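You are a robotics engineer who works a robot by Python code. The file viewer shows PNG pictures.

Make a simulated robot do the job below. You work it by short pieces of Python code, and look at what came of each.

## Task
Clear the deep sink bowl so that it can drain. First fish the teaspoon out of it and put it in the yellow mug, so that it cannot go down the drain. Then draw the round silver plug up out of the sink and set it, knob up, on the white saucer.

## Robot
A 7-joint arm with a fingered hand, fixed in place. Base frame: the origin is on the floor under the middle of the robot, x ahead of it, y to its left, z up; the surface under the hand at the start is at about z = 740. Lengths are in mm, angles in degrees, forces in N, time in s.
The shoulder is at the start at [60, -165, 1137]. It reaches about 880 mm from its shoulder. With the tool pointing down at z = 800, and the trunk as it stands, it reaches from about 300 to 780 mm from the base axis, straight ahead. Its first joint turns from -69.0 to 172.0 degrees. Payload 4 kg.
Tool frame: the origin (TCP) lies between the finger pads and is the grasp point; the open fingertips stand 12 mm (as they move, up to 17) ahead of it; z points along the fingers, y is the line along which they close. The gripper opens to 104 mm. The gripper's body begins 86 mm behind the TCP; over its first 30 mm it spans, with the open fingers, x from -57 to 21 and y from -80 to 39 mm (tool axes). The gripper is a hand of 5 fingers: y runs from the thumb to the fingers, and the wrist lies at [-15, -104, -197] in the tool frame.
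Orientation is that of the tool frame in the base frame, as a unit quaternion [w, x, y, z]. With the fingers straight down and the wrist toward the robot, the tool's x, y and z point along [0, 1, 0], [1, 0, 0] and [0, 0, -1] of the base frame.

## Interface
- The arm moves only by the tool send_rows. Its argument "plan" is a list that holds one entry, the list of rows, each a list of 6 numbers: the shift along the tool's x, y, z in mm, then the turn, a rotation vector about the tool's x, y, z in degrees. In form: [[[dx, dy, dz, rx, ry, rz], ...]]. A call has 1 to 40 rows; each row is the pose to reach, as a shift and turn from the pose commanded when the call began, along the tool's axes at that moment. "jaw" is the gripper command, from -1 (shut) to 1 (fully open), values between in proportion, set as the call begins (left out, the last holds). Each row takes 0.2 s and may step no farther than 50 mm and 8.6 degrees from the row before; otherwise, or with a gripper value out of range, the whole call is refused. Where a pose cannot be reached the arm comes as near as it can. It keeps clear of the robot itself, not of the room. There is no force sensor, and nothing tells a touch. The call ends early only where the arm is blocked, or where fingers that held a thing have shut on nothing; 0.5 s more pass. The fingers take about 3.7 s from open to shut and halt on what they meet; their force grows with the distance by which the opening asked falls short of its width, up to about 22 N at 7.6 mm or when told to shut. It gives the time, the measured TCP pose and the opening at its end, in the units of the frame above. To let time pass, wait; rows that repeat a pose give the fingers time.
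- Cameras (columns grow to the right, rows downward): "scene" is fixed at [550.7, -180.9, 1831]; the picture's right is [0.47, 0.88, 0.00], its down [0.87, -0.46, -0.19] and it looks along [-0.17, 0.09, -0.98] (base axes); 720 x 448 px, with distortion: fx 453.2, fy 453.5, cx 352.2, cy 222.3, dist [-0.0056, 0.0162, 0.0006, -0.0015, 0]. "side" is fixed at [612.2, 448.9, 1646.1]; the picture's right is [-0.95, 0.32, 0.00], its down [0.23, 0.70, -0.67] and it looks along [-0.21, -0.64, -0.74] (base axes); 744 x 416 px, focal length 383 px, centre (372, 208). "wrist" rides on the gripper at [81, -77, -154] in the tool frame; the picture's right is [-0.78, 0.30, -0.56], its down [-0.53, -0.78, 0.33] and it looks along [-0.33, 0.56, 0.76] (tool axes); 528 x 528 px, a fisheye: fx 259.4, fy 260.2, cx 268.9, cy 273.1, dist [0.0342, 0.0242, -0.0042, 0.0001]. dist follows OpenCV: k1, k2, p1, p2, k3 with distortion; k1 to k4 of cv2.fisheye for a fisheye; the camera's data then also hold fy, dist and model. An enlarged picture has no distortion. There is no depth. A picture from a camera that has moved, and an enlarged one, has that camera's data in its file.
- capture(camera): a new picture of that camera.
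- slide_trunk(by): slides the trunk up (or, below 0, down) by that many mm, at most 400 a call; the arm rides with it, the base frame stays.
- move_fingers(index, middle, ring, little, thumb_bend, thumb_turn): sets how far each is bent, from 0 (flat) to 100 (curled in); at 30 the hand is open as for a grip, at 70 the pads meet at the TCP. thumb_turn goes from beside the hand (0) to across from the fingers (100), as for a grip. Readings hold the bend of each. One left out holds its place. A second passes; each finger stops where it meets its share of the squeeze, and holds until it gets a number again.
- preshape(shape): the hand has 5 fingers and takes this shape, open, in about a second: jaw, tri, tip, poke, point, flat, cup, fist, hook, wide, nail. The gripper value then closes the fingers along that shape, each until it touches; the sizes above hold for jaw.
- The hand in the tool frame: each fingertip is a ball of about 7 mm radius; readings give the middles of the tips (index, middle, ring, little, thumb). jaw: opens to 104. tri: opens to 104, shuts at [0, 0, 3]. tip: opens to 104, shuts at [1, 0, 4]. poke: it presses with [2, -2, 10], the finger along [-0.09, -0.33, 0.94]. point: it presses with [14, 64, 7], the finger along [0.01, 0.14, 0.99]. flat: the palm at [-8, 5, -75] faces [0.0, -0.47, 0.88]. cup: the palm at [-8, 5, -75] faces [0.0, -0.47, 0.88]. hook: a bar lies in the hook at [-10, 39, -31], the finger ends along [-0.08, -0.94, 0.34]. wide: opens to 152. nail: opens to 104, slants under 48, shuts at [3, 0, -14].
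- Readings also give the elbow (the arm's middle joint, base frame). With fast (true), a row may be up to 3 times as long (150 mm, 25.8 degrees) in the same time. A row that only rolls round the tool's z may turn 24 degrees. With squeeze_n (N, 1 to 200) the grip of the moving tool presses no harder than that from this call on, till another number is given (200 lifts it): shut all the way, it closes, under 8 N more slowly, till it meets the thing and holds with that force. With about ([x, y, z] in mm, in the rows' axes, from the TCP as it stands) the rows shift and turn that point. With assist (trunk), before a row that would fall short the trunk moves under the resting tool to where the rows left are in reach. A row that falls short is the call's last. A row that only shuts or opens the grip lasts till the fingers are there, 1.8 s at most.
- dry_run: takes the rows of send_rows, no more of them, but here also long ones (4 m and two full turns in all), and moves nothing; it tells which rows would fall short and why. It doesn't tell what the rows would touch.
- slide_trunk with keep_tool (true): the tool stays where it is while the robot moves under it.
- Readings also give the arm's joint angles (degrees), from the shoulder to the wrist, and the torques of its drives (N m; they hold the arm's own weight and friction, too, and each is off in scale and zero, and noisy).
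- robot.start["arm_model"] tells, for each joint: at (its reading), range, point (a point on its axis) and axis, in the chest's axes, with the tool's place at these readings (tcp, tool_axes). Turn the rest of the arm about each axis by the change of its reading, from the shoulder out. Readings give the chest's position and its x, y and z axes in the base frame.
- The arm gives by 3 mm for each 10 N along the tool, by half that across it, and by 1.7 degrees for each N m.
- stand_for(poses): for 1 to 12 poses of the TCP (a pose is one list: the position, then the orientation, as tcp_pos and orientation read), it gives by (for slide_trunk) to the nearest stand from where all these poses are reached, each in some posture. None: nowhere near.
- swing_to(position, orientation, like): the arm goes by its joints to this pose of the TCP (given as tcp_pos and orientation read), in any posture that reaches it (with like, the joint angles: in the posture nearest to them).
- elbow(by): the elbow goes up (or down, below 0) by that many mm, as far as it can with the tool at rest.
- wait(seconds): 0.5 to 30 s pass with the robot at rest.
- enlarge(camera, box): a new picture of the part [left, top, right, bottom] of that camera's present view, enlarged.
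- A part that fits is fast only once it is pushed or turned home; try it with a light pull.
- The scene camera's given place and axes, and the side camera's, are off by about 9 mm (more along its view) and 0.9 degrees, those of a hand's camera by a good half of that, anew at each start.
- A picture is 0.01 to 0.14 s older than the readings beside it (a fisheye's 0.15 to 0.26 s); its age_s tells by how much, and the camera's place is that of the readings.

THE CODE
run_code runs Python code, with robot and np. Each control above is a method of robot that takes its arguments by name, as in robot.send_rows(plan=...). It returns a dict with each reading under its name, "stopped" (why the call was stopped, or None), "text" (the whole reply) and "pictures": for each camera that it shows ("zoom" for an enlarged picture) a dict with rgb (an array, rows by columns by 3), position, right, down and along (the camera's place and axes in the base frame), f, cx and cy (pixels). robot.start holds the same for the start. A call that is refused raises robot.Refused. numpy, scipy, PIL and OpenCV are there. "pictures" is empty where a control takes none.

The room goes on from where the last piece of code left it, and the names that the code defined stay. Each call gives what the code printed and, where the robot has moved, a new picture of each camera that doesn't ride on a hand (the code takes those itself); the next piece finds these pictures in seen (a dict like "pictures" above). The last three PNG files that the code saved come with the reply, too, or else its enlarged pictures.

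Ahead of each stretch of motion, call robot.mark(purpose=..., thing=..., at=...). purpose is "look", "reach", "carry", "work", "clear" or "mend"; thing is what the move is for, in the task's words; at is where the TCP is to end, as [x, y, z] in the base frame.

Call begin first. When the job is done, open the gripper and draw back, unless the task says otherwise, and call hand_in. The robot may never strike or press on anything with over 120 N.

Request:
begin()

```text
The code runs in /workdir/runs/start0.
time: 0.0
tcp_pos: [409.3, 191.6, 1226.2]
orientation: [0.0, 0.707, 0.707, 0.0]
grip_width: 104.0
shape: jaw
bend: [30.0, 30.0, 30.0, 30.0, 30.0, 97.0]
fingertips: [[5.9, 57.9, 3.0], [-10.5, 58.9, 4.2], [-28.6, 58.7, 0.3], [-42.6, 57.3, -18.8], [0.3, -59.0, 1.8]]
joint angles: [132.6, -1.1, -81.9, 86.4, -84.9, 98.3, -91.7]
joint torques: [12.79, 4.75, 5.29, -2.53, -0.95, -0.24, -0.13]
elbow: [310.7, -140.8, 1369.9]
trunk travel left (down, up): [-632.0, 278.0]
chest position: [1.6, -0.4, 1137.5]
chest axes: [[1.0, 0.0, -0.0022], [0.0, 1.0, 0.0004], [0.0022, -0.0004, 1.0]]
at 0 s; pictures: scene, side
```

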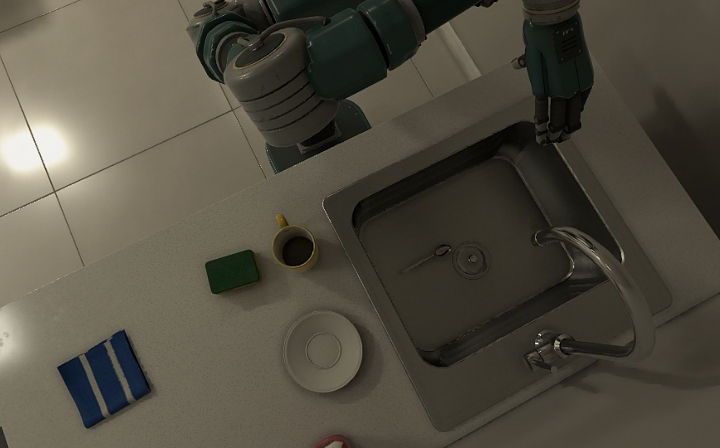

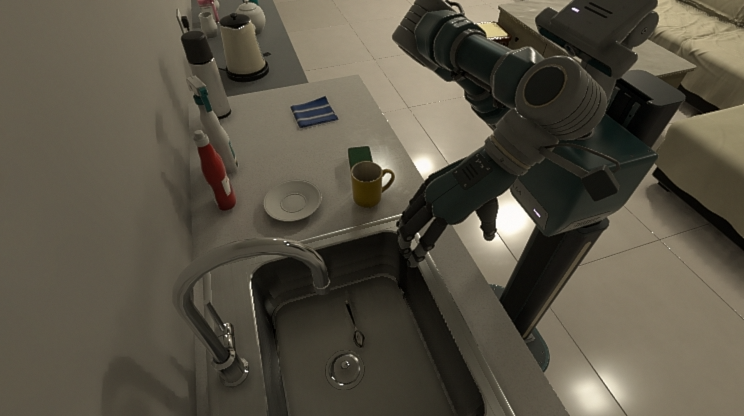

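```python
print(robot.start.keys())
print(robot.start['text'])
print(robot.start['arm_model'])
for k,v in robot.start['pictures'].items():
    print(k,{a:b for a,b in v.items() if a!='rgb'})
z1=robot.enlarge(camera='scene',box=[385,215,505,300])
z2=robot.enlarge(camera='side',box=[295,290,405,400])
w=robot.capture(camera='wrist')
from PIL import Image
for n,r in (('z1',z1),('z2',z2),('w',w)):
    for k,v in r['pictures'].items():
        print(n,k,v['rgb'].shape,{a:b for a,b in v.items() if a!='rgb'})
        Image.fromarray(v['rgb']).save(n+'.png')
```

```text
dict_keys(['stopped', 'text', 'time', 'tcp_pos', 'orientation', 'grip_width', 'shape', 'bend', 'fingertips', 'joint angles', 'joint torques', 'elbow', 'trunk travel left (down, up)', 'chest position', 'chest axes', 'pictures', 'arm_model'])
time: 0.0
tcp_pos: [409.3, 191.6, 1226.2]
orientation: [0.0, 0.707, 0.707, 0.0]
grip_width: 104.0
shape: jaw
bend: [30.0, 30.0, 30.0, 30.0, 30.0, 97.0]
fingertips: [[5.9, 57.9, 3.0], [-10.5, 58.9, 4.2], [-28.6, 58.7, 0.3], [-42.6, 57.3, -18.8], [0.3, -59.0, 1.8]]
joint angles: [132.6, -1.1, -81.9, 86.4, -84.9, 98.3, -91.7]
joint torques: [12.79, 4.75, 5.29, -2.53, -0.95, -0.24, -0.13]
elbow: [310.7, -140.8, 1369.9]
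trunk travel left (down, up): [-632.0, 278.0]
chest position: [1.6, -0.4, 1137.5]
chest axes: [[1.0, 0.0, -0.0022], [0.0, 1.0, 0.0004], [0.0022, -0.0004, 1.0]]
{'at': [132.58, -1.12, -81.86, 86.43, -84.93, 98.33, -91.68], 'range': [[-66.0, 170.0], [-23.0, 147.0], [-147.0, 147.0], [2.0, 144.0], [-164.0, 164.0], [-115.0, 115.0], [-172.0, 172.0]], 'point': [[57.5, -94.6, 0.1], [57.5, -164.6, 0.1], [132.5, -162.6, 69.3], [305.1, -138.1, 232.5], [313.3, -37.6, 259.5], [299.3, 177.6, 288.3], [332.6, 177.6, 244.5]], 'axis': [[0.0, -1.0, 0.0004], [0.6783, -0.0003, -0.7348], [0.7347, 0.0198, 0.6781], [-0.6694, -0.1413, 0.7293], [-0.0643, 0.9891, 0.1326], [-0.7963, 0.0292, -0.6042], [0.6044, -0.0004, -0.7967]], 'slides': [False, False, False, False, False, False, False], 'tcp': [404.4, 192.5, 91.4], 'tool_axes': [[0.0002, 1.0, -0.0003], [1.0, -0.0002, 0.0032], [0.0032, -0.0003, -1.0]]}
scene {'position': array([ 550.7, -180.9, 1831. ]), 'right': array([0.4676, 0.884 , 0.    ]), 'down': array([ 0.8676, -0.4589, -0.1914]), 'along': array([-0.1692,  0.0895, -0.9815]), 'f': 453.2, 'cx': 352.2, 'cy': 222.3, 'fy': 453.5, 'dist': array([-0.0056,  0.0162,  0.0006, -0.0015,  0.    ]), 'model': 'radial', 'age_s': 0.107}
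wrist {'position': array([ 332.9,  273.3, 1381.4]), 'right': array([ 0.2944, -0.7772,  0.5561]), 'down': array([-0.7769, -0.5335, -0.3343]), 'along': array([ 0.5565, -0.3336, -0.761 ]), 'f': 259.4, 'cx': 268.9, 'cy': 273.1, 'fy': 260.2, 'dist': array([ 0.0342,  0.0242, -0.0042,  0.0001]), 'model': 'fisheye', 'age_s': 0.207}
side {'position': array([ 612.2,  448.9, 1646.1]), 'right': array([-0.9483,  0.3175,  0.    ]), 'down': array([ 0.2348,  0.7013, -0.673 ]), 'along': array([-0.2137, -0.6382, -0.7396]), 'f': 383.1, 'cx': 372.0, 'cy': 208.0, 'age_s': 0.086}
z1 zoom (450, 720, 3) {'position': array([ 550.7, -180.9, 1831. ]), 'right': array([0.4676, 0.884 , 0.    ]), 'down': array([ 0.8676, -0.4589, -0.1914]), 'along': array([-0.1692,  0.0895, -0.9815]), 'f': 2399.5, 'cx': -132.2, 'cy': 38.6, 'age_s': 0.107}
z2 zoom (416, 744, 3) {'position': array([ 612.2,  448.9, 1646.1]), 'right': array([-0.9483,  0.3175,  0.    ]), 'down': array([ 0.2348,  0.7013, -0.673 ]), 'along': array([-0.2137, -0.6382, -0.7396]), 'f': 1448.8, 'cx': 455.2, 'cy': -310.1, 'age_s': 0.086}
w wrist (528, 528, 3) {'position': array([ 332.9,  273.3, 1381.4]), 'right': array([ 0.2944, -0.7772,  0.5561]), 'down': array([-0.7769, -0.5335, -0.3343]), 'along': array([ 0.5565, -0.3336, -0.761 ]), 'f': 259.4, 'cx': 268.9, 'cy': 273.1, 'fy': 260.2, 'dist': array([ 0.0342,  0.0242, -0.0042,  0.0001]), 'model': 'fisheye', 'age_s': 0.207}
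at 0 s; pictures: z1.png, z2.png, w.png
```

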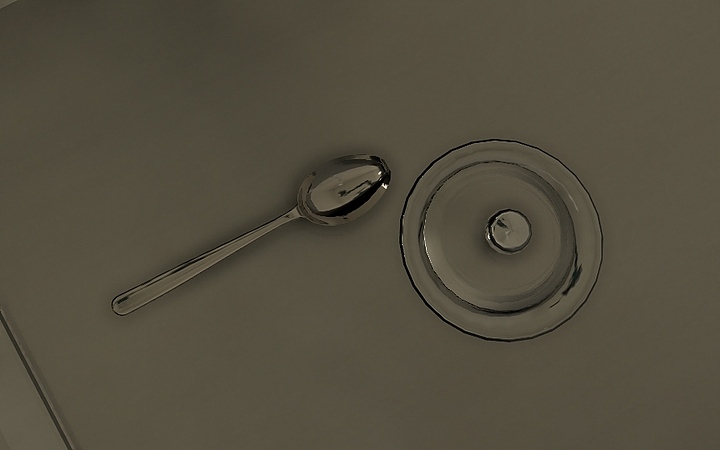

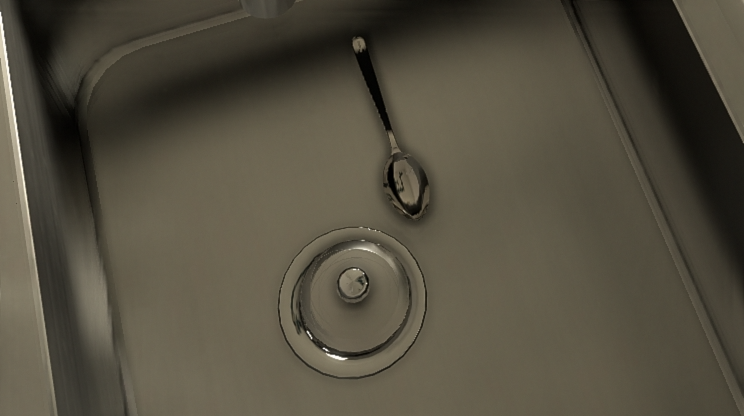

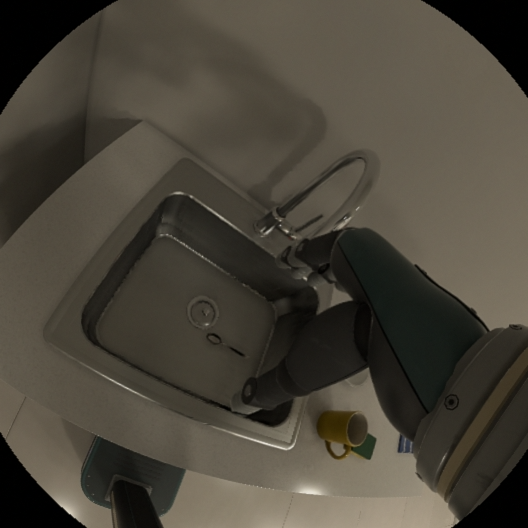

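```python
import cv2
from scipy.spatial.transform import Rotation as Rot
from PIL import Image, ImageDraw
def ray(c,u,v):
    fx=c['f']; fy=c.get('fy',fx)
    K=np.array([[fx,0,c['cx']],[0,fy,c['cy']],[0,0,1.]])
    p=np.array([[[u,v]]],float)
    if c.get('model')=='fisheye':
        x,y=cv2.fisheye.undistortPoints(p,K,np.array(c['dist'],float))[0,0]
    elif 'dist' in c and c['dist'] is not None:
        x,y=cv2.undistortPoints(p,K,np.array(c['dist'],float))[0,0]
    else:
        x=(u-c['cx'])/fx; y=(v-c['cy'])/fy
    d=x*np.array(c['right'])+y*np.array(c['down'])+np.array(c['along'])
    return np.array(c['position'],float), d/np.linalg.norm(d)
def proj(c,P):
    P=np.atleast_2d(np.array(P,float))
    M=np.array([c['right'],c['down'],c['along']],float)
    q=(P-c['position'])@M.T
    fx=c['f']; fy=c.get('fy',fx)
    K=np.array([[fx,0,c['cx']],[0,fy,c['cy']],[0,0,1.]])
    if c.get('model')=='fisheye':
        r=np.hypot(q[:,0],q[:,1]); th=np.arctan2(r,q[:,2]); k=c['dist']
        td=th*(1+k[0]*th**2+k[1]*th**4+k[2]*th**6+k[3]*th**8)
        return np.c_[fx*td*q[:,0]/r+c['cx'],fy*td*q[:,1]/r+c['cy']]
    d=np.array(c['dist'],float) if 'dist' in c and c['dist'] is not None else np.zeros(5)
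    return cv2.projectPoints(q,np.zeros(3),np.zeros(3),K,d)[0][:,0]
def tri(*obs):
    A=np.zeros((3,3));b=np.zeros(3);rs=[]
    for c,u,v in obs:
        o,d=ray(c,u,v); M=np.eye(3)-np.outer(d,d);A+=M;b+=M@o;rs.append((o,M))
    P=np.linalg.solve(A,b)
    return P.round(1),[round(float(np.linalg.norm(M@(P-o))),1) for o,M in rs]
def onz(c,u,v,z):
    o,d=ray(c,u,v); return (o+d*(z-o[2])/d[2]).round(1)
def pic(r): return list(r['pictures'].values())[0]
def save(c,name,gain=1.6,s=1):
    a=c['rgb'].astype(float)/255
    a=np.clip((a*gain),0,1)**0.85
    im=Image.fromarray((a*255).astype(np.uint8))
    if s!=1: im=im.resize((int(im.width*s),int(im.height*s)),Image.LANCZOS)
    im.save(name)
Z1,Z2,W0=pic(z1),pic(z2),pic(w)
SC,SD=robot.start['pictures']['scene'],robot.start['pictures']['side']
print('knob',tri((Z1,510,230),(Z2,353,283)))
print('flange',tri((Z1,502,240),(Z2,352.5,302)))
print('handle end',tri((Z1,113,309),(Z2,358,37)))
print('neck',tri((Z1,298,212),(Z2,396,151)))
print('tip',tri((Z1,390,171),(Z2,415,220)))
Z3=pic(robot.enlarge(camera='wrist',box=[170,280,260,370])); save(Z3,'a.png')
Z4=pic(robot.enlarge(camera='scene',box=[190,200,400,400])); save(Z4,'b.png')
Z5=pic(robot.enlarge(camera='side',box=[250,135,410,235])); save(Z5,'c.png')
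```

```text
knob (array([573. , 127. , 772.6]), [4.4, 4.4])
flange (array([575.5, 128.7, 747.9]), [4.8, 4.8])
handle end (array([521.8, -42. , 746.9]), [3.3, 3.3])
neck (array([522.7,  50.8, 759.7]), [3.6, 3.6])
tip (array([525.2,  97. , 758.7]), [4.4, 4.4])
at 0 s; pictures: a.png, b.png, c.png
```

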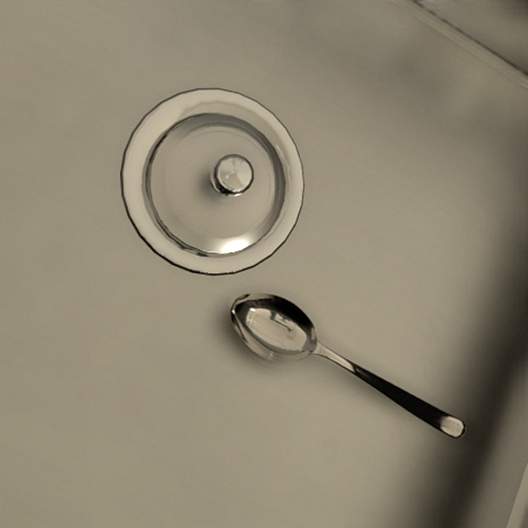

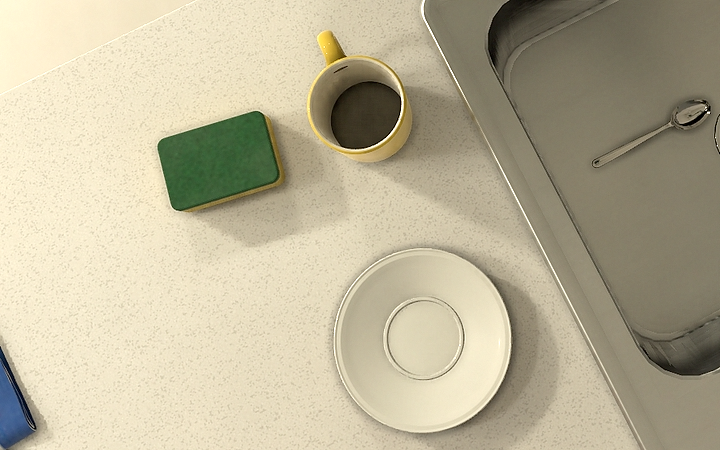

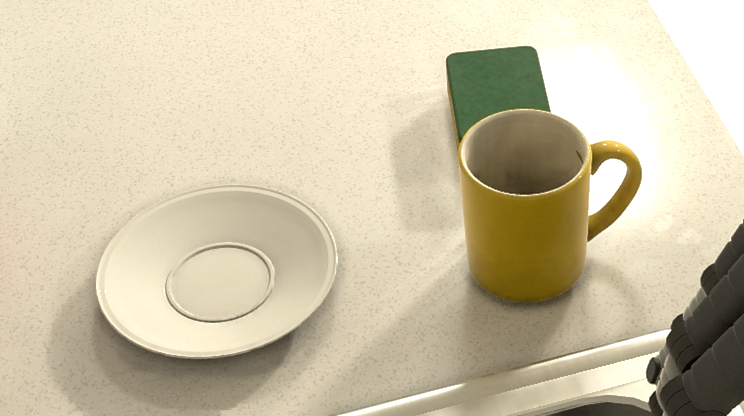

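```python
print('knob',tri((Z1,510,230),(Z2,353,283),(Z3,234,173)))
print('flange',tri((Z1,502,240),(Z2,352.5,302),(Z3,212.5,181)))
print('handle end',tri((Z1,113,309),(Z2,358,37),(Z3,465,431)))
print('neck',tri((Z1,298,212),(Z2,396,151),(Z3,317,346)))
print('tip',tri((Z1,390,171),(Z2,415,220),(Z3,232,305)))
print('mug rim',tri((Z4,356,104),(Z5,525,153)))
print('saucer ring',tri((Z4,423.5,338),(Z5,220,282)))
print('saucer rim',tri((Z4,423,340),(Z5,217,270)))
Z6=pic(robot.enlarge(camera='scene',box=[300,60,720,448])); save(Z6,'a.png',1.5,1.6)
Z7=pic(robot.enlarge(camera='side',box=[150,200,550,416])); save(Z7,'b.png',1.5,1.6)
Z8=pic(robot.capture(camera='wrist')); save(Z8,'c.png',1.6,2)
```

```text
knob (array([572.1, 127.8, 767.6]), [5.4, 4.3, 2.5])
flange (array([574.3, 129.4, 741.5]), [6.2, 4.4, 3.1])
handle end (array([521.5, -41.8, 744.1]), [3.6, 3.4, 1.5])
neck (array([522. ,  51.5, 755.4]), [4.2, 3.9, 2.5])
tip (array([523.4,  97.3, 752.1]), [6.1, 3.9, 3.4])
mug rim (array([ 399.4, -222.2, 1006.2]), [1.7, 1.7])
saucer ring (array([ 590.5, -266. ,  913.7]), [0.9, 0.9])
saucer rim (array([ 591. , -266.1,  924.6]), [1.2, 1.2])
at 0 s; pictures: a.png, b.png, c.png
```

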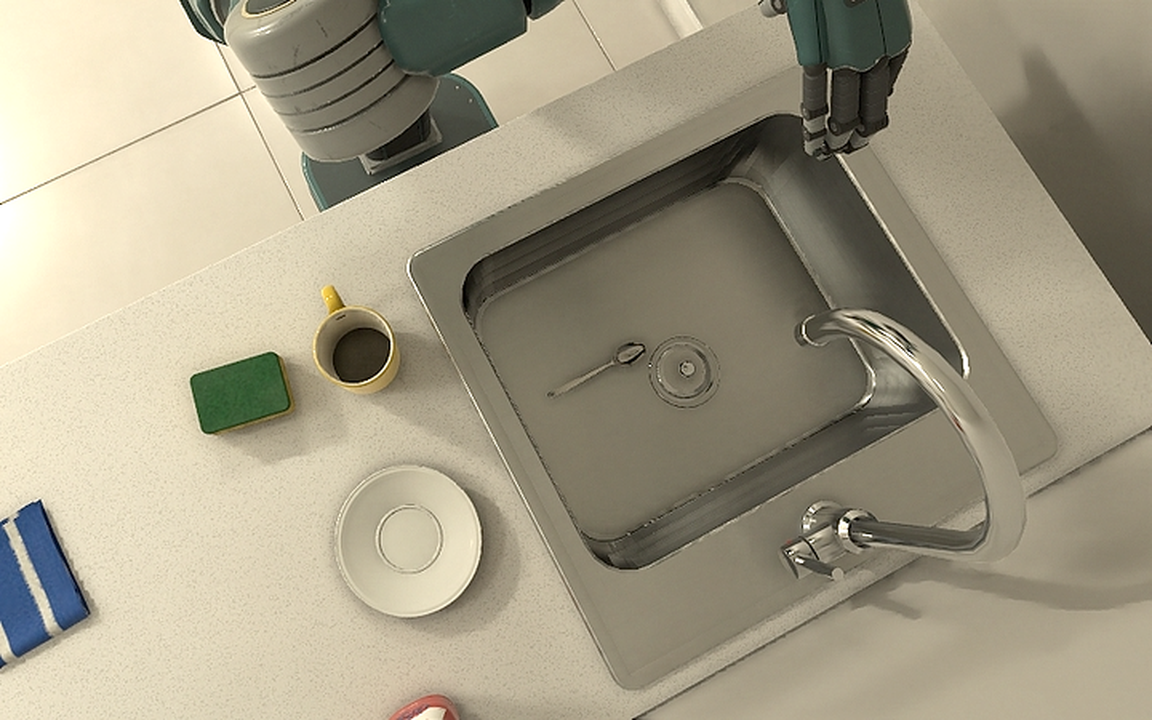

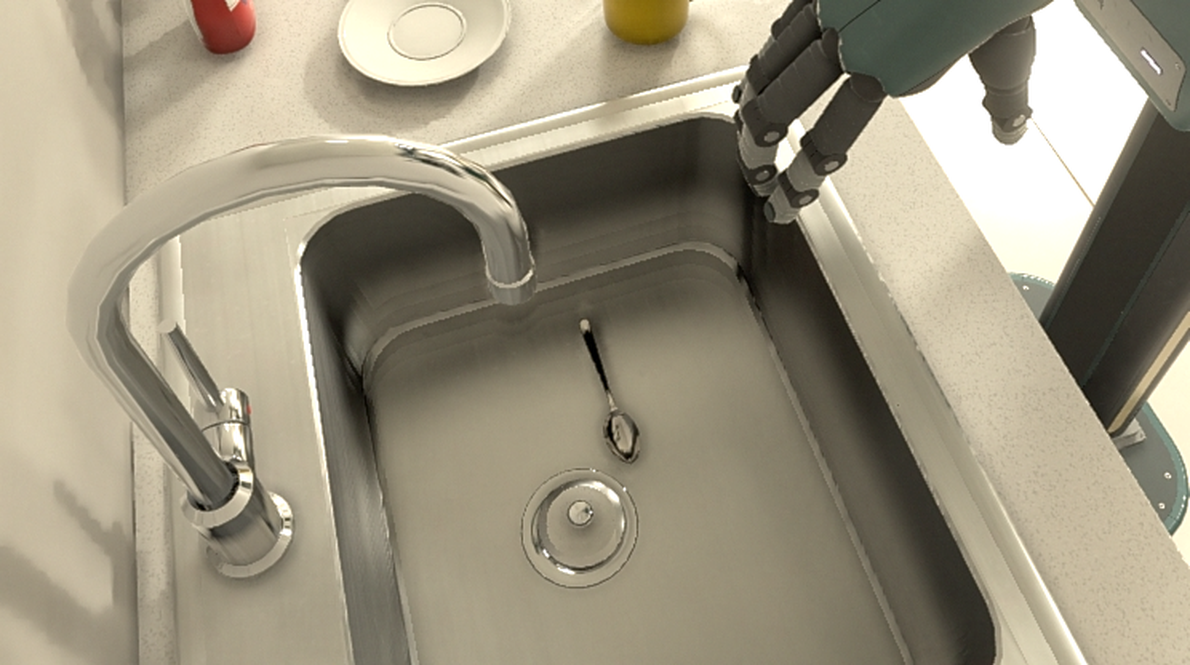

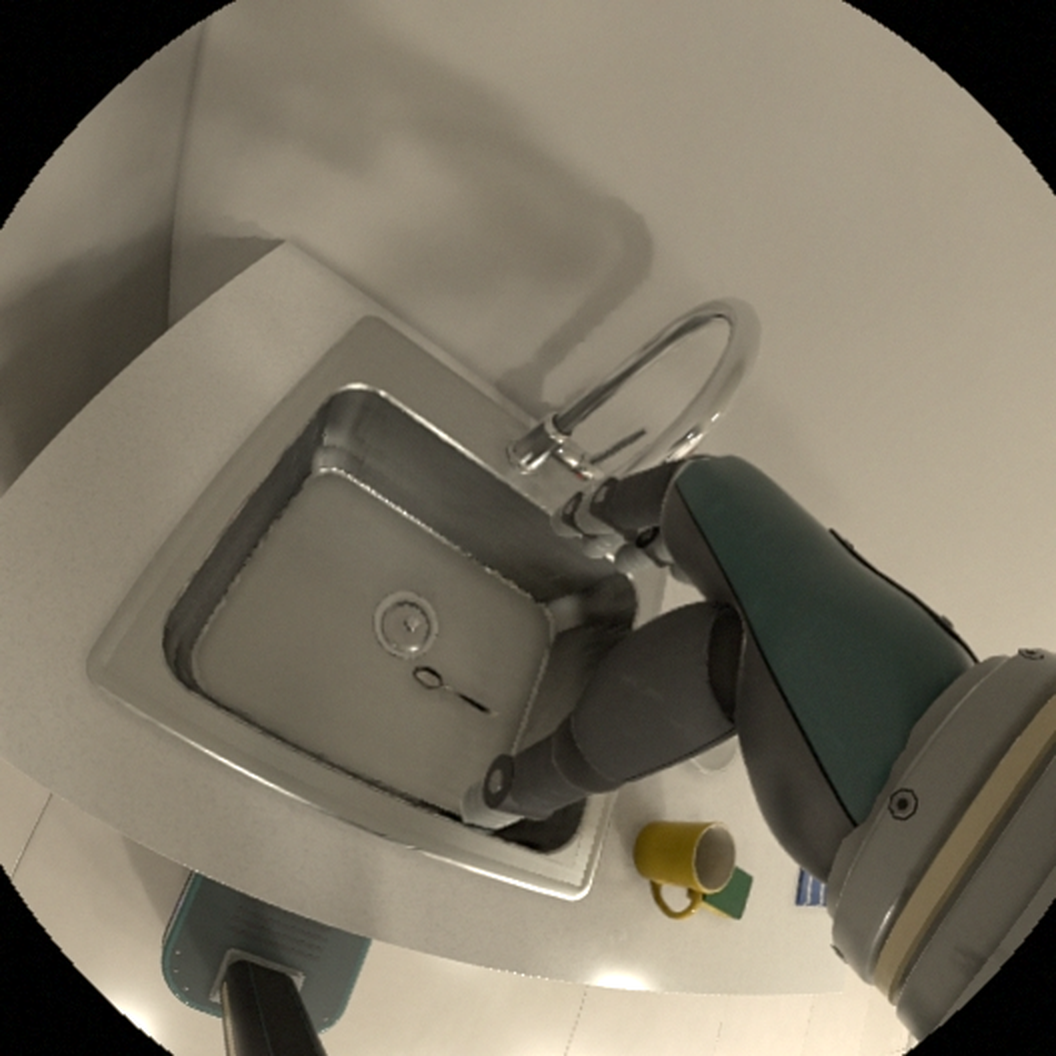

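```python
s=1.6
def P6(u,v): return (Z6,(u+.5)/s-.5,(v+.5)/s-.5)
def P7(u,v): return (Z7,(u+.5)/s-.5,(v+.5)/s-.5)
def P8(u,v): return (Z8,(u+.5)/2-.5,(v+.5)/2-.5)
print('spout',tri(P6(806,333),P7(513,293)))
print('tap base',tri(P6(824,523),P7(250,535),P8(524,454)))
print('tap collar',tri(P6(857,531),P7(217,497)))
print('lever end',tri(P6(839,574),P7(168,326),P8(643,432)))
print('sink outer corner near right',tri(P6(409,259),P8(586,896)))
print('sink outer corner far left',tri(P6(1057,452),P8(370,316)))
print('bowl corner far left',tri(P6(968,378),P8(352,385)))
print('bowl corner near right',tri(P6(466,280),P7(765,122),P8(572,842)))
print('bowl corner far right',tri(P6(605,569),P7(315,228)))
for p in [(520,240),(760,121),(850,170),(955,340),(930,412),(650,565),(570,530),(465,320)]:
    print(p,onz(*P6(*p),910))
for p in [(560,262),(700,190),(790,235),(860,362),(830,421),(680,508),(560,500),(485,350)]:
    print('water',p,onz(*P6(*p),780))
# tap arch in plane y=?
def ony(c,u,v,y):
    o,d=ray(c,u,v); return (o+d*(y-o[1])/d[1]).round(1)
for p in [(830,325),(870,328),(920,362),(970,420),(1000,480),(1003,520),(980,545),(920,540)]:
    print('arch',p,ony(*P6(*p),125))
for p in [(510,250),(490,195),(430,165),(340,160),(230,180),(140,230),(95,300),(130,380)]:
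    print('arch7',p,ony(*P7(*p),125))
Z9=pic(robot.enlarge(camera='scene',box=[490,40,620,160])); save(Z9,'a.png',2,1.5)
Z10=pic(robot.enlarge(camera='side',box=[380,185,520,275])); save(Z10,'b.png',2,1.5)
Z11=pic(robot.enlarge(camera='wrist',box=[190,220,400,430])); save(Z11,'c.png',2,2)
```

```text
spout (array([ 589. ,  132.5, 1116. ]), [0.7, 0.7])
tap base (array([778.3, 129.6, 916.7]), [3.3, 4.2, 3.7])
tap collar (array([780.4, 129.1, 984.6]), [4.7, 4.7])
lever end (array([ 779.4,   63.4, 1064.9]), [6.9, 4.8, 3.5])
sink outer corner near right (array([ 324. , -127.6,  918.1]), [1.7, 1.7])
sink outer corner far left (array([840.7, 398.8, 896. ]), [2.1, 2.1])
bowl corner far left (array([726.4, 355.4, 900.6]), [3.0, 3.0])
bowl corner near right (array([367.2, -76.8, 926.6]), [10.2, 18.7, 9.8])
bowl corner far right (array([712.8, -97.9, 904. ]), [3.0, 3.0])
(520, 240) [359.3  -6.3 910. ]
(760, 121) [364.3 309.4 910. ]
(850, 170) [463.8 369.4 910. ]
(955, 340) [684.6 364.3 910. ]
(930, 412) [737.7 295.4 910. ]
(650, 565) [733.4 -54.7 910. ]
(570, 530) [ 662.9 -111.6  910. ]
(465, 320) [ 411.4 -104.3  910. ]
water (560, 262) [382.   49.8 780. ]
water (700, 190) [383.  258.7 780. ]
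water (790, 235) [489.7 330.3 780. ]
water (860, 362) [671.  319.9 780. ]
water (830, 421) [715.4 246.9 780. ]
water (680, 508) [718.7  29.  780. ]
water (560, 500) [642.3 -95.3 780. ]
water (485, 350) [437.4 -89.2 780. ]
arch (830, 325) [ 589.7  125.  1178.9]
arch (870, 328) [ 602.   125.  1230.8]
arch (920, 362) [ 634.5  125.  1264.4]
arch (970, 420) [ 679.4  125.  1278.4]
arch (1000, 480) [ 722.8  125.  1269.7]
arch (1003, 520) [ 753.2  125.  1245.1]
arch (980, 545) [ 776.5  125.  1197.3]
arch (920, 540) [ 780.6  125.  1111.2]
arch7 (510, 250) [ 585.2  125.  1144.7]
arch7 (490, 195) [ 589.9  125.  1195.6]
arch7 (430, 165) [ 613.6  125.  1229.9]
arch7 (340, 160) [ 649.9  125.  1249.1]
arch7 (230, 180) [ 694.6  125.  1254.3]
arch7 (140, 230) [ 736.5  125.  1236.7]
arch7 (95, 300) [ 768.6  125.  1196.2]
arch7 (130, 380) [ 777.5  125.  1124.3]
at 0 s; pictures: a.png, b.png, c.png
```

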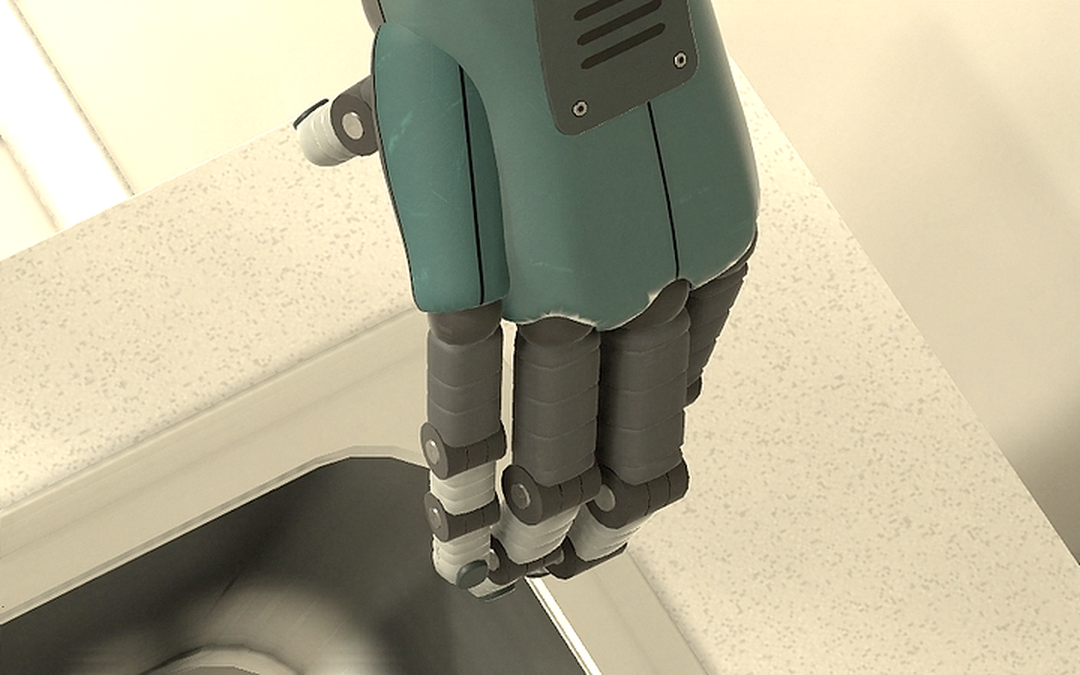

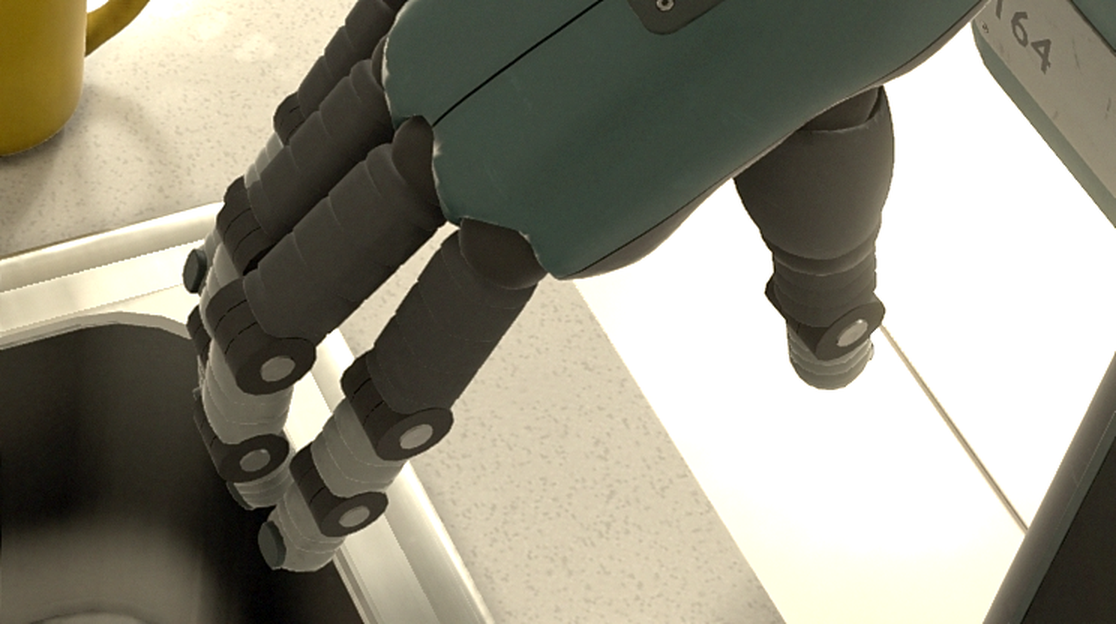

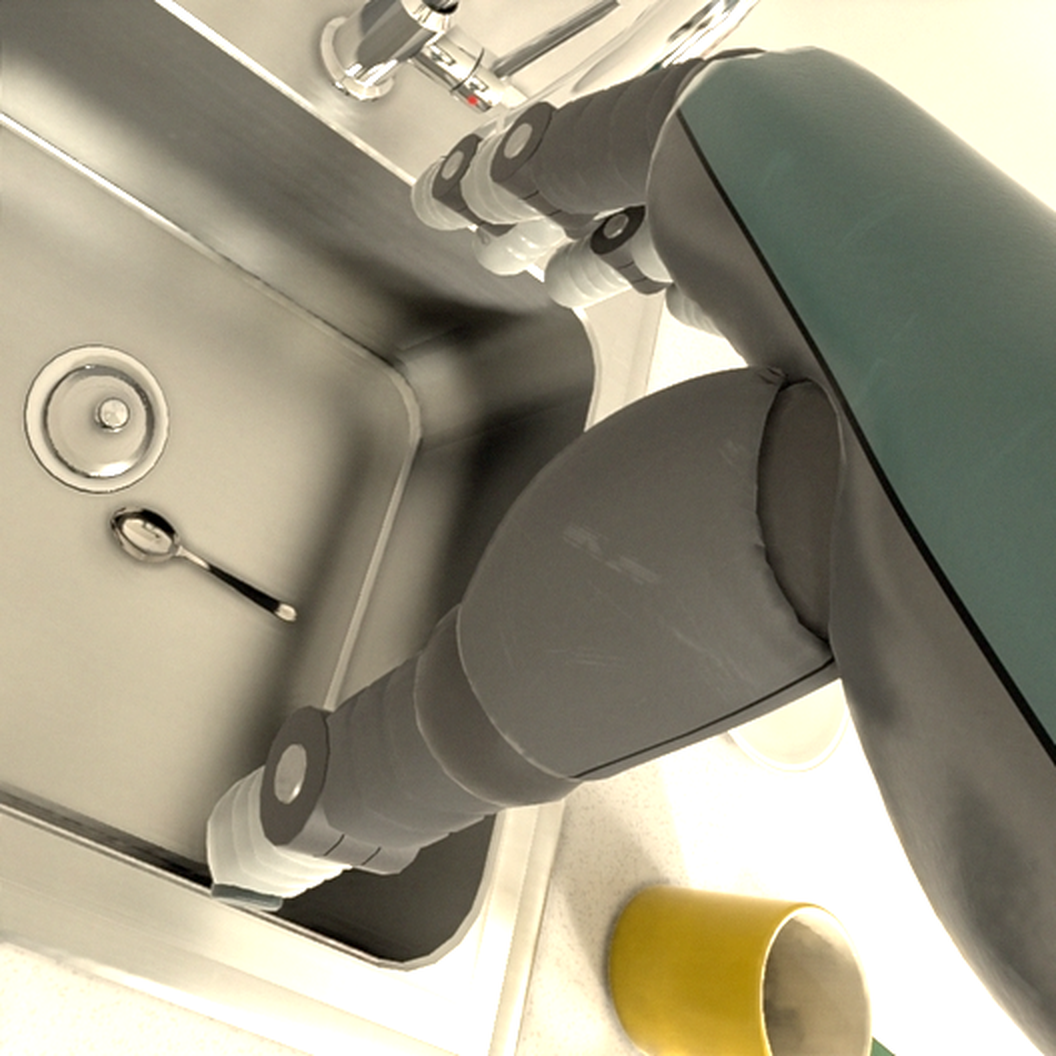

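```python
from scipy.spatial.transform import Slerp
from scipy.optimize import least_squares
def q2R(q): return Rot.from_quat([q[1],q[2],q[3],q[0]]).as_matrix()
def R2q(R):
    x,y,z,w=Rot.from_matrix(R).as_quat(); return [float(w),float(x),float(y),float(z)]
R0=np.array([[0,1,0],[1,0,0],[0,0,-1.]])
def Rx(a): return Rot.from_euler('x',a,degrees=True).as_matrix()
def Ry(a): return Rot.from_euler('y',a,degrees=True).as_matrix()
def Rz(a): return Rot.from_euler('z',a,degrees=True).as_matrix()
cmdP=np.array(robot.start['tcp_pos'],float); cmdR=q2R(robot.start['orientation'])
def rows_for(poses,P=None,R=None):
    P=cmdP if P is None else P; R=cmdR if R is None else R
    return [[float(x) for x in np.r_[R.T@(np.array(p)-P),Rot.from_matrix(R.T@r).as_rotvec(degrees=True)]] for p,r in poses]
AM=robot.start['arm_model']
def fk(q,chest=np.array([1.6,-0.4,1137.5])):
    R=np.eye(3);t=np.zeros(3);pts=[]
    for i in range(7):
        p=np.array(AM['point'][i]);a=np.array(AM['axis'][i])
        pts.append(R@p+t+chest)
        Ri=Rot.from_rotvec(a/np.linalg.norm(a)*np.radians(q[i]-AM['at'][i])).as_matrix()
        t=R@(p-Ri@p)+t;R=R@Ri
    return R@np.array(AM['tcp'])+t+chest,R@np.array(AM['tool_axes']).T,np.array(pts)
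lo=np.array(AM['range'])[:,0];hi=np.array(AM['range'])[:,1]
def ik(P,R,q0,chest=np.array([1.6,-0.4,1137.5]),w=0.02):
    def f(q):
        p,r,_=fk(q,chest)
        return np.r_[p-P,Rot.from_matrix(r.T@R).as_rotvec(degrees=True)*3,(q-q0)*w]
    s=least_squares(f,np.clip(q0,lo+.01,hi-.01),bounds=(lo,hi))
    return s.x,np.linalg.norm(s.fun[:6])
def interp(P0,R0_,P1,R1,n):
    sl=Slerp([0,1],Rot.from_matrix([R0_,R1]))
    return [(np.array(P0)+(np.array(P1)-P0)*t,sl(t).as_matrix()) for t in np.linspace(0,1,n+1)[1:]]
np.set_printoptions(suppress=True,precision=1,linewidth=160)
def sim(way,q,P,R,chest=np.array([1.6,-0.4,1137.5])):
    q=np.array(q,float)
    for P1,R1 in way:
        for p,r in interp(P,R,P1,R1,8):
            q,e=ik(p,r,q,chest)
        pts=fk(q,chest)[2]
        print(np.array(P1),'q',q,'err %.1f'%e,'elbow',pts[3],'wrist',pts[5])
        P,R=np.array(P1,float),R1
    return q
for yaw in (0,30,50):
    way=[([522,5,830],R0),([522,5,745],R0),([500,0,1000],R0),([399,-200,1130],Rz(yaw)@Rx(-65)),([399,-200,1020],Rz(yaw)@Rx(-65))]
    sim(way,AM['at'],cmdP,cmdR)
    print(robot.dry_run(plan=[rows_for(way)])['text'])
way=[([573,128,850],R0),([573,128,765],R0)]
sim(way,AM['at'],cmdP,cmdR)
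```

```text
[522   5 830] q [  96.1   25.8 -117.2  111.3 -134.1   67.4  -78.2] err 0.0 elbow [ 372.1 -297.  1162.8] wrist [ 417.5  -10.  1027.2]
[522   5 745] q [  86.4   22.9 -121.2  104.3 -144.5   63.7  -73.6] err 0.0 elbow [ 377.8 -281.5 1108.1] wrist [417.5 -10.  942.2]
[ 500    0 1000] q [ 114.1   31.2 -105.6  118.3 -110.7   76.2  -88.8] err 0.0 elbow [ 335.7 -324.4 1256.3] wrist [ 395.5  -15.  1197.2]
[ 399 -200 1130] q [ 97.1  90.8 -96.6 109.3 -12.7  72.1 -85.3] err 0.0 elbow [  74.2 -505.3 1137.4] wrist [ 384.  -422.9 1141.3]
[ 399 -200 1020] q [  87.4   87.9 -106.1  106.3  -11.6   68.3 -104.6] err 0.0 elbow [  90.2 -504.1 1130.8] wrist [ 384.  -422.9 1031.3]
every row is in reach
fingertips at the last pose, as now bent (base frame): [[404.0, -172.0, 970.0], [387.0, -171.0, 970.0], [370.0, -175.0, 968.0], [355.0, -193.0, 962.0], [398.0, -223.0, 1076.0]]
[522   5 830] q [  96.1   25.8 -117.2  111.3 -134.1   67.4  -78.2] err 0.0 elbow [ 372.1 -297.  1162.8] wrist [ 417.5  -10.  1027.2]
[522   5 745] q [  86.4   22.9 -121.2  104.3 -144.5   63.7  -73.6] err 0.0 elbow [ 377.8 -281.5 1108.1] wrist [417.5 -10.  942.2]
[ 500    0 1000] q [ 114.1   31.2 -105.6  118.3 -110.7   76.2  -88.8] err 0.0 elbow [ 335.7 -324.4 1256.3] wrist [ 395.5  -15.  1197.2]
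[ 399 -200 1130] q [ 95.4  71.2 -96.6  89.3 -10.7 101.4 -93.8] err 0.0 elbow [ 187.  -480.5 1147.9] wrist [ 497.5 -400.5 1141.3]
[ 399 -200 1020] q [  84.8   68.9 -101.5   86.3  -15.9   98.1 -108.7] err 0.0 elbow [ 198.9 -475.2 1121.4] wrist [ 497.5 -400.5 1031.3]
every row is in reach
fingertips at the last pose, as now bent (base frame): [[390.0, -173.0, 970.0], [374.0, -180.0, 970.0], [361.0, -192.0, 968.0], [357.0, -215.0, 962.0], [410.0, -220.0, 1076.0]]
[522   5 830] q [  96.1   25.8 -117.2  111.3 -134.1   67.4  -78.2] err 0.0 elbow [ 372.1 -297.  1162.8] wrist [ 417.5  -10.  1027.2]
[522   5 745] q [  86.4   22.9 -121.2  104.3 -144.5   63.7  -73.6] err 0.0 elbow [ 377.8 -281.5 1108.1] wrist [417.5 -10.  942.2]
[ 500    0 1000] q [ 114.1   31.2 -105.6  118.3 -110.7   76.2  -88.8] err 0.0 elbow [ 335.7 -324.4 1256.3] wrist [ 395.5  -15.  1197.2]
[ 399 -200 1130] q [ 121.7   51.2 -140.8   80.2   -0.2  115.  -119.3] err 5.7 elbow [ 256.7 -422.  1242.2] wrist [ 554.3 -356.3 1142.5]
[ 399 -200 1020] q [ 109.7   45.9 -146.2   75.6   -4.1  111.  -134.6] err 0.0 elbow [ 294.7 -401.6 1204.9] wrist [ 560.2 -354.7 1031.3]
would fall short: row 4 (row 4: joint 6 at its end (1 is at the shoulder); short by 8.0 mm and 4.0 degrees; another posture of the arm reaches the last pose; with assist the robot looks for a place from which the rows are in reach)
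fingertips at the last pose, as now bent (base frame): [[381.0, -177.0, 970.0], [369.0, -190.0, 970.0], [361.0, -205.0, 968.0], [365.0, -228.0, 962.0], [416.0, -214.0, 1076.0]]
[573 128 850] q [  96.5    4.8 -113.8   87.9 -122.4   66.1  -83.3] err 0.0 elbow [ 398.1 -175.3 1168.7] wrist [ 468.5  113.  1047.2]
[573 128 765] q [  87.8    2.1 -118.6   81.8 -130.3   61.5  -79.2] err 0.0 elbow [ 398.9 -159.9 1115.5] wrist [468.5 113.  962.2]
at 0 s; pictures: scene, side
```

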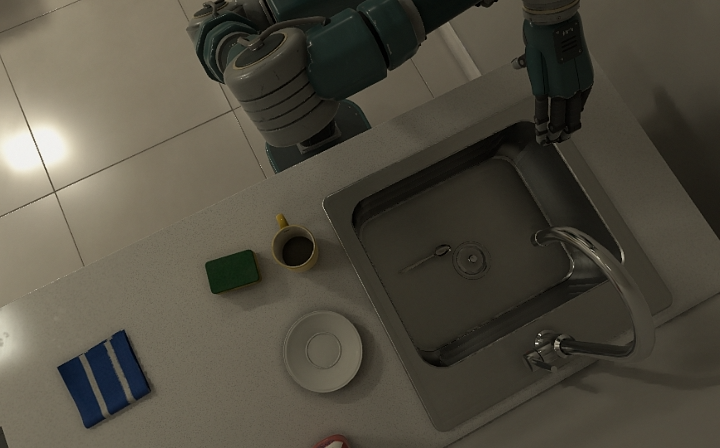

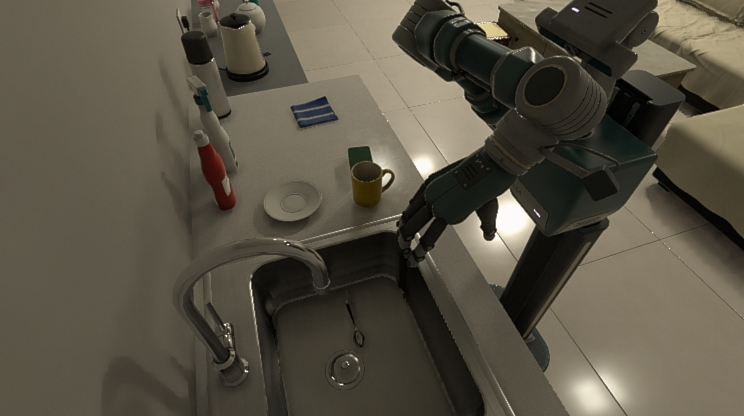

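```python
for up in (150,220):
  ch=np.array([1.6,-0.4,1137.5+up])
  print('UP',up)
  q0,e=ik(cmdP,cmdR,np.array(AM['at']),ch); print(q0,e)
  q1=sim([([500,15,1000],R0),([522,5,745],R0),([500,0,1000],R0)],q0,cmdP,cmdR,ch)
  for yaw in (0,30,60,90,120):
    print('yaw',yaw)
    Rm=Rz(yaw)@Rx(-65)@R0
    way=[([399,-200,1130],Rm),([399,-200,1020],Rm)]
    sim(way,q1,np.array([500,0,1000.]),R0,ch)
  print('plug')
  sim([([573,128,850],R0),([573,128,765],R0),([573,50,950],R0),([591,-266,950],R0)],q1,np.array([500,0,1000.]),R0,ch)
```

```text
UP 150
[121.3  -1.1 -92.1 103.  -95.8  89.3 -75.7] 0.006312093727639216
[ 500   15 1000] q [ 101.3   23.7 -119.3  115.7 -131.2   68.7  -73.6] err 0.0 elbow [ 373.1 -285.8 1340.9] wrist [ 395.5    0.  1197.2]
[522   5 745] q [  71.    14.1 -129.    82.9 -157.2   52.7  -64.4] err 0.0 elbow [ 370.6 -233.  1167.8] wrist [417.5 -10.  942.2]
[ 500    0 1000] q [ 101.8   26.2 -120.2  117.  -131.9   67.8  -74.2] err 0.0 elbow [ 367.2 -299.3 1342.7] wrist [ 395.5  -15.  1197.2]
yaw 0
[ 399 -200 1130] q [ 123.9   15.3 -136.1  137.1 -111.6  110.3  -90.1] err 0.0 elbow [ 342.  -241.  1461.5] wrist [ 294.5  -27.6 1226.9]
[ 399 -200 1020] q [ 106.3    8.7 -144.7  128.8 -120.5  110.   -79. ] err 0.0 elbow [ 387.8 -205.  1367.2] wrist [ 294.5  -27.6 1116.9]
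yaw 30
[ 399 -200 1130] q [ 116.3   25.3 -133.9  144.  -138.5  113.6 -109.5] err 39.8 elbow [ 346.2 -297.1 1414.6] wrist [ 265.2  -58.5 1216.3]
[ 399 -200 1020] q [  99.8   26.1 -147.   143.3 -164.   115.  -102.4] err 8.0 elbow [ 367.3 -305.  1324.8] wrist [ 230.   -96.  1124.2]
yaw 60
[ 399 -200 1130] q [ 131.2   88.3 -147.   144.  -164.    36.6 -172. ] err 76.9 elbow [  85.9 -504.6 1289. ] wrist [ 277.1 -254.2 1229. ]
[ 399 -200 1020] q [  72.4   82.6  -99.   144.  -164.    48.5 -172. ] err 66.9 elbow [ 118.8 -499.6 1265.6] wrist [ 269.5 -228.4 1184.6]
yaw 90
[ 399 -200 1130] q [  21.   113.6  -39.   144.  -164.    -0.9 -172. ] err 33.6 elbow [  28.6 -481.6 1409.5] wrist [ 254.9 -306.5 1264.8]
[ 399 -200 1020] q [ -18.   107.   -12.2  139.5 -164.    10.6 -172. ] err 70.6 elbow [ 106.8 -491.4 1372.4] wrist [ 280.1 -285.  1198.6]
yaw 120
[ 399 -200 1130] q [  -0.9  121.1  -21.5  127.9 -164.   -37.  -172. ] err 57.9 elbow [  79.9 -459.8 1457. ] wrist [ 323.9 -355.2 1277.2]
[ 399 -200 1020] q [ -30.4  119.2   -5.2  122.  -164.   -30.  -172. ] err 92.8 elbow [ 159.1 -462.6 1419.8] wrist [ 352.9 -342.  1194.6]
plug
[573 128 850] q [  80.4   -0.4 -121.7   74.4 -135.6   57.4  -77.3] err 0.0 elbow [ 392.6 -145.4 1221.2] wrist [ 468.5  113.  1047.2]
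[573 128 765] q [  69.8   -5.  -125.2   59.8 -140.7   50.2  -76.6] err 0.0 elbow [ 372.  -119.3 1161. ] wrist [468.5 113.  962.2]
[573  50 950] q [  94.2   14.7 -120.1   94.7 -130.6   60.2  -79.9] err 0.0 elbow [ 392.1 -234.7 1302.8] wrist [ 468.5   35.  1147.2]
[ 591 -266  950] q [ 104.5   53.8 -135.9   97.7 -128.8   32.9 -108.3] err 0.0 elbow [ 268.  -431.1 1327.6] wrist [ 486.5 -281.  1147.2]
UP 220
[ 115.3   -2.8  -97.9  106.8 -103.2   86.4  -69.2] 0.009003538841761295
[ 500   15 1000] q [  95.5   19.8 -126.1  110.9 -139.6   64.6  -66.8] err 0.0 elbow [ 384.1 -264.8 1377.6] wrist [ 395.5   -0.  1197.2]
[522   5 745] q [  63.3    8.2 -133.    67.8 -160.5   45.4  -59.9] err 0.0 elbow [ 355.8 -199.  1193.8] wrist [417.5 -10.  942.2]
[ 500    0 1000] q [  96.1   22.  -127.2  112.2 -140.6   63.6  -67. ] err 0.0 elbow [ 379.7 -277.5 1380.7] wrist [ 395.5  -15.  1197.2]
yaw 0
[ 399 -200 1130] q [ 114.3    8.6 -143.5  132.6 -115.9  107.6  -80.7] err 0.0 elbow [ 373.4 -203.8 1483. ] wrist [ 294.5  -27.6 1226.9]
[ 399 -200 1020] q [  94.     8.1 -147.   120.3 -127.5  111.2  -77.5] err 0.0 elbow [ 397.6 -202.2 1365.3] wrist [ 294.5  -27.6 1116.9]
yaw 30
[ 399 -200 1130] q [ 106.8   21.  -147.   144.  -154.4  115.   -98.5] err 18.0 elbow [ 371.4 -276.7 1435.2] wrist [ 238.7  -84.4 1215.6]
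[ 399 -200 1020] q [  88.8   21.9 -147.   132.3 -164.   115.   -99.3] err 19.1 elbow [ 378.3 -281.7 1335.1] wrist [ 239.   -80.6 1127.8]
yaw 60
[ 399 -200 1130] q [ 111.4   29.4 -147.   144.  -164.    96.2 -120.7] err 78.4 elbow [ 345.9 -322.3 1452.7] wrist [ 259.1 -104.2 1234.2]
[ 399 -200 1020] q [  97.3   24.4 -147.   138.1 -164.    99.3 -116.2] err 86.4 elbow [ 372.8 -295.5 1381.7] wrist [ 245.6  -89.4 1171.6]
yaw 90
[ 399 -200 1130] q [  -0.6  108.5  -24.8  142.9 -164.     9.2 -172. ] err 57.5 elbow [  78.1 -490.  1457.9] wrist [ 266.4 -287.4 1295.6]
[ 399 -200 1020] q [ -51.1  107.1   13.1  131.8 -164.    11.3 -172. ] err 90.8 elbow [ 152.3 -488.7 1408.4] wrist [ 304.1 -282.4 1215.4]
yaw 120
[ 399 -200 1130] q [ 113.3   78.6 -147.   107.5 -164.   -51.  -172. ] err 114.2 elbow [ 137.3 -496.1 1373.4] wrist [ 379.6 -387.  1194. ]
[ 399 -200 1020] q [ 102.4   70.2 -147.   103.8 -164.   -41.  -172. ] err 121.3 elbow [ 185.4 -481.1 1368.5] wrist [ 381.6 -369.3 1140.9]
plug
[573 128 850] q [  73.    -4.9 -127.    62.8 -138.5   50.6  -75. ] err 0.0 elbow [ 378.5 -120.2 1248. ] wrist [ 468.5  113.  1047.2]
[573 128 765] q [  59.7  -11.5 -129.8   40.3 -140.4   40.7  -78.4] err 0.0 elbow [ 338.   -82.3 1180.4] wrist [468.5 113.  962.2]
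[573  50 950] q [  88.3   10.9 -125.9   88.2 -136.5   55.   -74.2] err 0.0 elbow [ 395.6 -213.1 1336.8] wrist [ 468.5   35.  1147.2]
[ 591 -266  950] q [  98.    47.1 -142.1   91.3 -143.5   25.7  -89.9] err 0.0 elbow [ 299.6 -405.5 1376. ] wrist [ 486.5 -281.  1147.2]
at 0 s; pictures: none, as the robot has not moved
```

```python
def segdist(a,b,p):
    t=np.clip((p-a)@(b-a)/((b-a)@(b-a)),0,1); return np.linalg.norm(a+t*(b-a)-p)
rim=[np.array([399+42*np.cos(a),-222+42*np.sin(a),1006]) for a in np.linspace(0,6.28,24)]
for up in (120,170,220):
  ch=np.array([1.6,-0.4,1137.5+up])
  q0,e=ik(cmdP,cmdR,np.array(AM['at']),ch)
  q=q0
  for p,r in interp(cmdP,cmdR,np.array([522,5,745.]),R0,10): q,e=ik(p,r,q,ch)
  pts=fk(q,ch)[2]; print(up,q,'mug dist',min(segdist(pts[3],pts[5],p) for p in rim))
ch=np.array([1.6,-0.4,1137.5+170])
q0,e=ik(cmdP,cmdR,np.array(AM['at']),ch)
q1=sim([([500,0,1000],R0)],q0,cmdP,cmdR,ch)
for tilt in (60,75):
  for spin in (0,-20,-40):
    Rm=Rx(-tilt)@R0@Rx(-spin)
    print('tilt',tilt,'spin',spin,'rot',np.degrees(Rot.from_matrix(Rm@R0.T).magnitude()).round(),'cam',np.array([399,-222,1020])+Rm@[81,-77,-154])
    sim([([399,-222,1130],Rm),([399,-222,1020],Rm)],q1,np.array([500,0,1000.]),R0,ch)
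```

```text
120 [  77.    13.9 -132.2   88.2 -153.9   53.7  -62. ] mug dist 77.39805629254117
170 [  71.6   10.2 -135.1   79.  -156.9   49.4  -58.6] mug dist 91.302830542502
220 [  65.3    6.2 -137.6   67.8 -159.1   44.4  -55.9] mug dist 104.44173989563181
[ 500    0 1000] q [  99.9   25.3 -121.9  115.9 -134.6   66.9  -72.5] err 0.0 elbow [ 370.9 -294.7 1352. ] wrist [ 395.5  -15.  1197.2]
tilt 60 spin 0 rot 60.0 cam [ 322.   -48.1 1026.9]
[ 399 -222 1130] q [ 123.7   21.2 -139.9  139.5 -118.1  106.4  -88.8] err 0.0 elbow [ 334.8 -275.7 1474.1] wrist [ 294.5  -58.7 1241.6]
[ 399 -222 1020] q [ 105.    15.2 -147.   130.6 -128.2  107.2  -78.1] err 0.0 elbow [ 382.9 -243.8 1378.1] wrist [ 294.5  -58.7 1131.6]
tilt 60 spin -20 rot 63.0 cam [ 379.3  -33.4 1035.4]
[ 399 -222 1130] q [ 121.3   22.1 -135.1  125.4 -100.3  107.3  -97.2] err 0.0 elbow [ 340.  -279.5 1462.5] wrist [ 368.3  -38.  1253.5]
[ 399 -222 1020] q [ 105.7   16.8 -141.2  118.5 -108.8  103.   -88. ] err 0.0 elbow [ 379.9 -251.5 1382.5] wrist [ 368.3  -38.  1143.5]
tilt 60 spin -40 rot 71.0 cam [ 439.   -36.5 1033.6]
[ 399 -222 1130] q [ 116.4   22.9 -132.8  110.4  -87.1  112.3 -103.6] err 0.0 elbow [ 350.5 -283.8 1438. ] wrist [ 445.7  -40.5 1252.1]
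[ 399 -222 1020] q [ 102.6   18.7 -137.3  103.9  -93.8  105.3  -97.6] err 0.0 elbow [ 380.7 -261.4 1365.2] wrist [ 445.7  -40.5 1142.1]
tilt 75 spin 0 rot 75.0 cam [322.  -52.3 981.6]
[ 399 -222 1130] q [ 118.4    9.8 -143.9  134.8 -114.3  114.1  -87.9] err 0.0 elbow [ 362.8 -211.5 1454.6] wrist [ 294.5  -35.4 1195.5]
[ 399 -222 1020] q [  99.7    9.2 -147.   123.5 -123.1  115.   -84. ] err 9.1 elbow [ 394.4 -208.8 1348.6] wrist [ 302.3  -33.9 1096.1]
tilt 75 spin -20 rot 77.0 cam [379.3 -35.8 986. ]
[ 399 -222 1130] q [ 116.6   11.8 -140.   120.9  -98.7  115.   -94.6] err 0.0 elbow [ 365.8 -221.6 1444.6] wrist [ 368.3  -12.3 1201.7]
[ 399 -222 1020] q [ 100.5    6.9 -145.7  111.1 -104.7  111.3  -87.5] err 0.0 elbow [ 395.2 -194.9 1354. ] wrist [ 368.3  -12.3 1091.7]
tilt 75 spin -40 rot 84.0 cam [439.  -39.3 985.1]
[ 399 -222 1130] q [ 115.4   10.8 -142.2  106.3  -83.8  115.   -99.9] err 0.0 elbow [ 369.4 -216.7 1438.3] wrist [ 445.7  -15.1 1200.9]
[ 399 -222 1020] q [ 100.2    6.8 -146.2   96.9  -88.5  109.6  -94.7] err 0.0 elbow [ 395.5 -193.9 1352.3] wrist [ 445.8  -15.1 1091. ]
at 0 s; pictures: none, as the robot has not moved
```

```python
robot.mark(purpose='reach',thing='teaspoon',at=[522,5,735])
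r=robot.slide_trunk(by=180,keep_tool=True); print(r['text'])
r=robot.preshape(shape='nail'); print(r['text'])
W1=pic(robot.enlarge(camera='wrist',box=[170,280,260,370])); S1=r
save(pic(robot.capture(camera='wrist')),'a.png',1.6,2)
```

```text
time: 3.2
tcp_pos: [409.8, 191.1, 1225.9]
orientation: [0.0, 0.707, 0.707, -0.001]
grip_width: 104.0
shape: jaw
bend: [30.0, 30.0, 30.0, 30.0, 30.0, 97.0]
fingertips: [[5.9, 57.9, 3.0], [-10.5, 58.9, 4.2], [-28.6, 58.7, 0.3], [-42.6, 57.3, -18.8], [0.3, -59.0, 1.8]]
joint angles: [120.1, -2.0, -94.9, 105.2, -97.9, 87.4, -72.3]
joint torques: [13.81, 3.12, 6.36, -1.42, -0.88, 0.05, -0.18]
elbow: [353.1, -131.2, 1487.1]
trunk travel left (down, up): [-812.0, 98.0]
chest position: [3.5, -0.8, 1318.2]
chest axes: [[1.0, 0.0, -0.0024], [0.0, 1.0, 0.0003], [0.0024, -0.0003, 1.0]]
time: 4.1
tcp_pos: [410.8, 193.1, 1227.2]
orientation: [0.0, 0.707, 0.707, 0.0]
grip_width: 103.2
shape: nail
bend: [31.0, 90.0, 92.0, 92.0, 30.0, 97.0]
fingertips: [[0.7, 58.3, 3.9], [-8.5, -3.2, -42.7], [-25.0, -7.2, -49.8], [-37.0, -9.2, -55.1], [0.3, -59.0, 1.8]]
joint angles: [120.1, -1.9, -94.8, 105.2, -97.8, 87.4, -72.4]
joint torques: [13.86, 3.74, 6.41, -1.46, -0.85, 0.02, -0.23]
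elbow: [353.1, -131.2, 1487.1]
trunk travel left (down, up): [-812.0, 98.0]
chest position: [3.5, -0.8, 1318.1]
chest axes: [[1.0, 0.0, -0.0023], [0.0, 1.0, 0.0003], [0.0023, -0.0003, 1.0]]
at 4 s; pictures: scene, side, a.png
```

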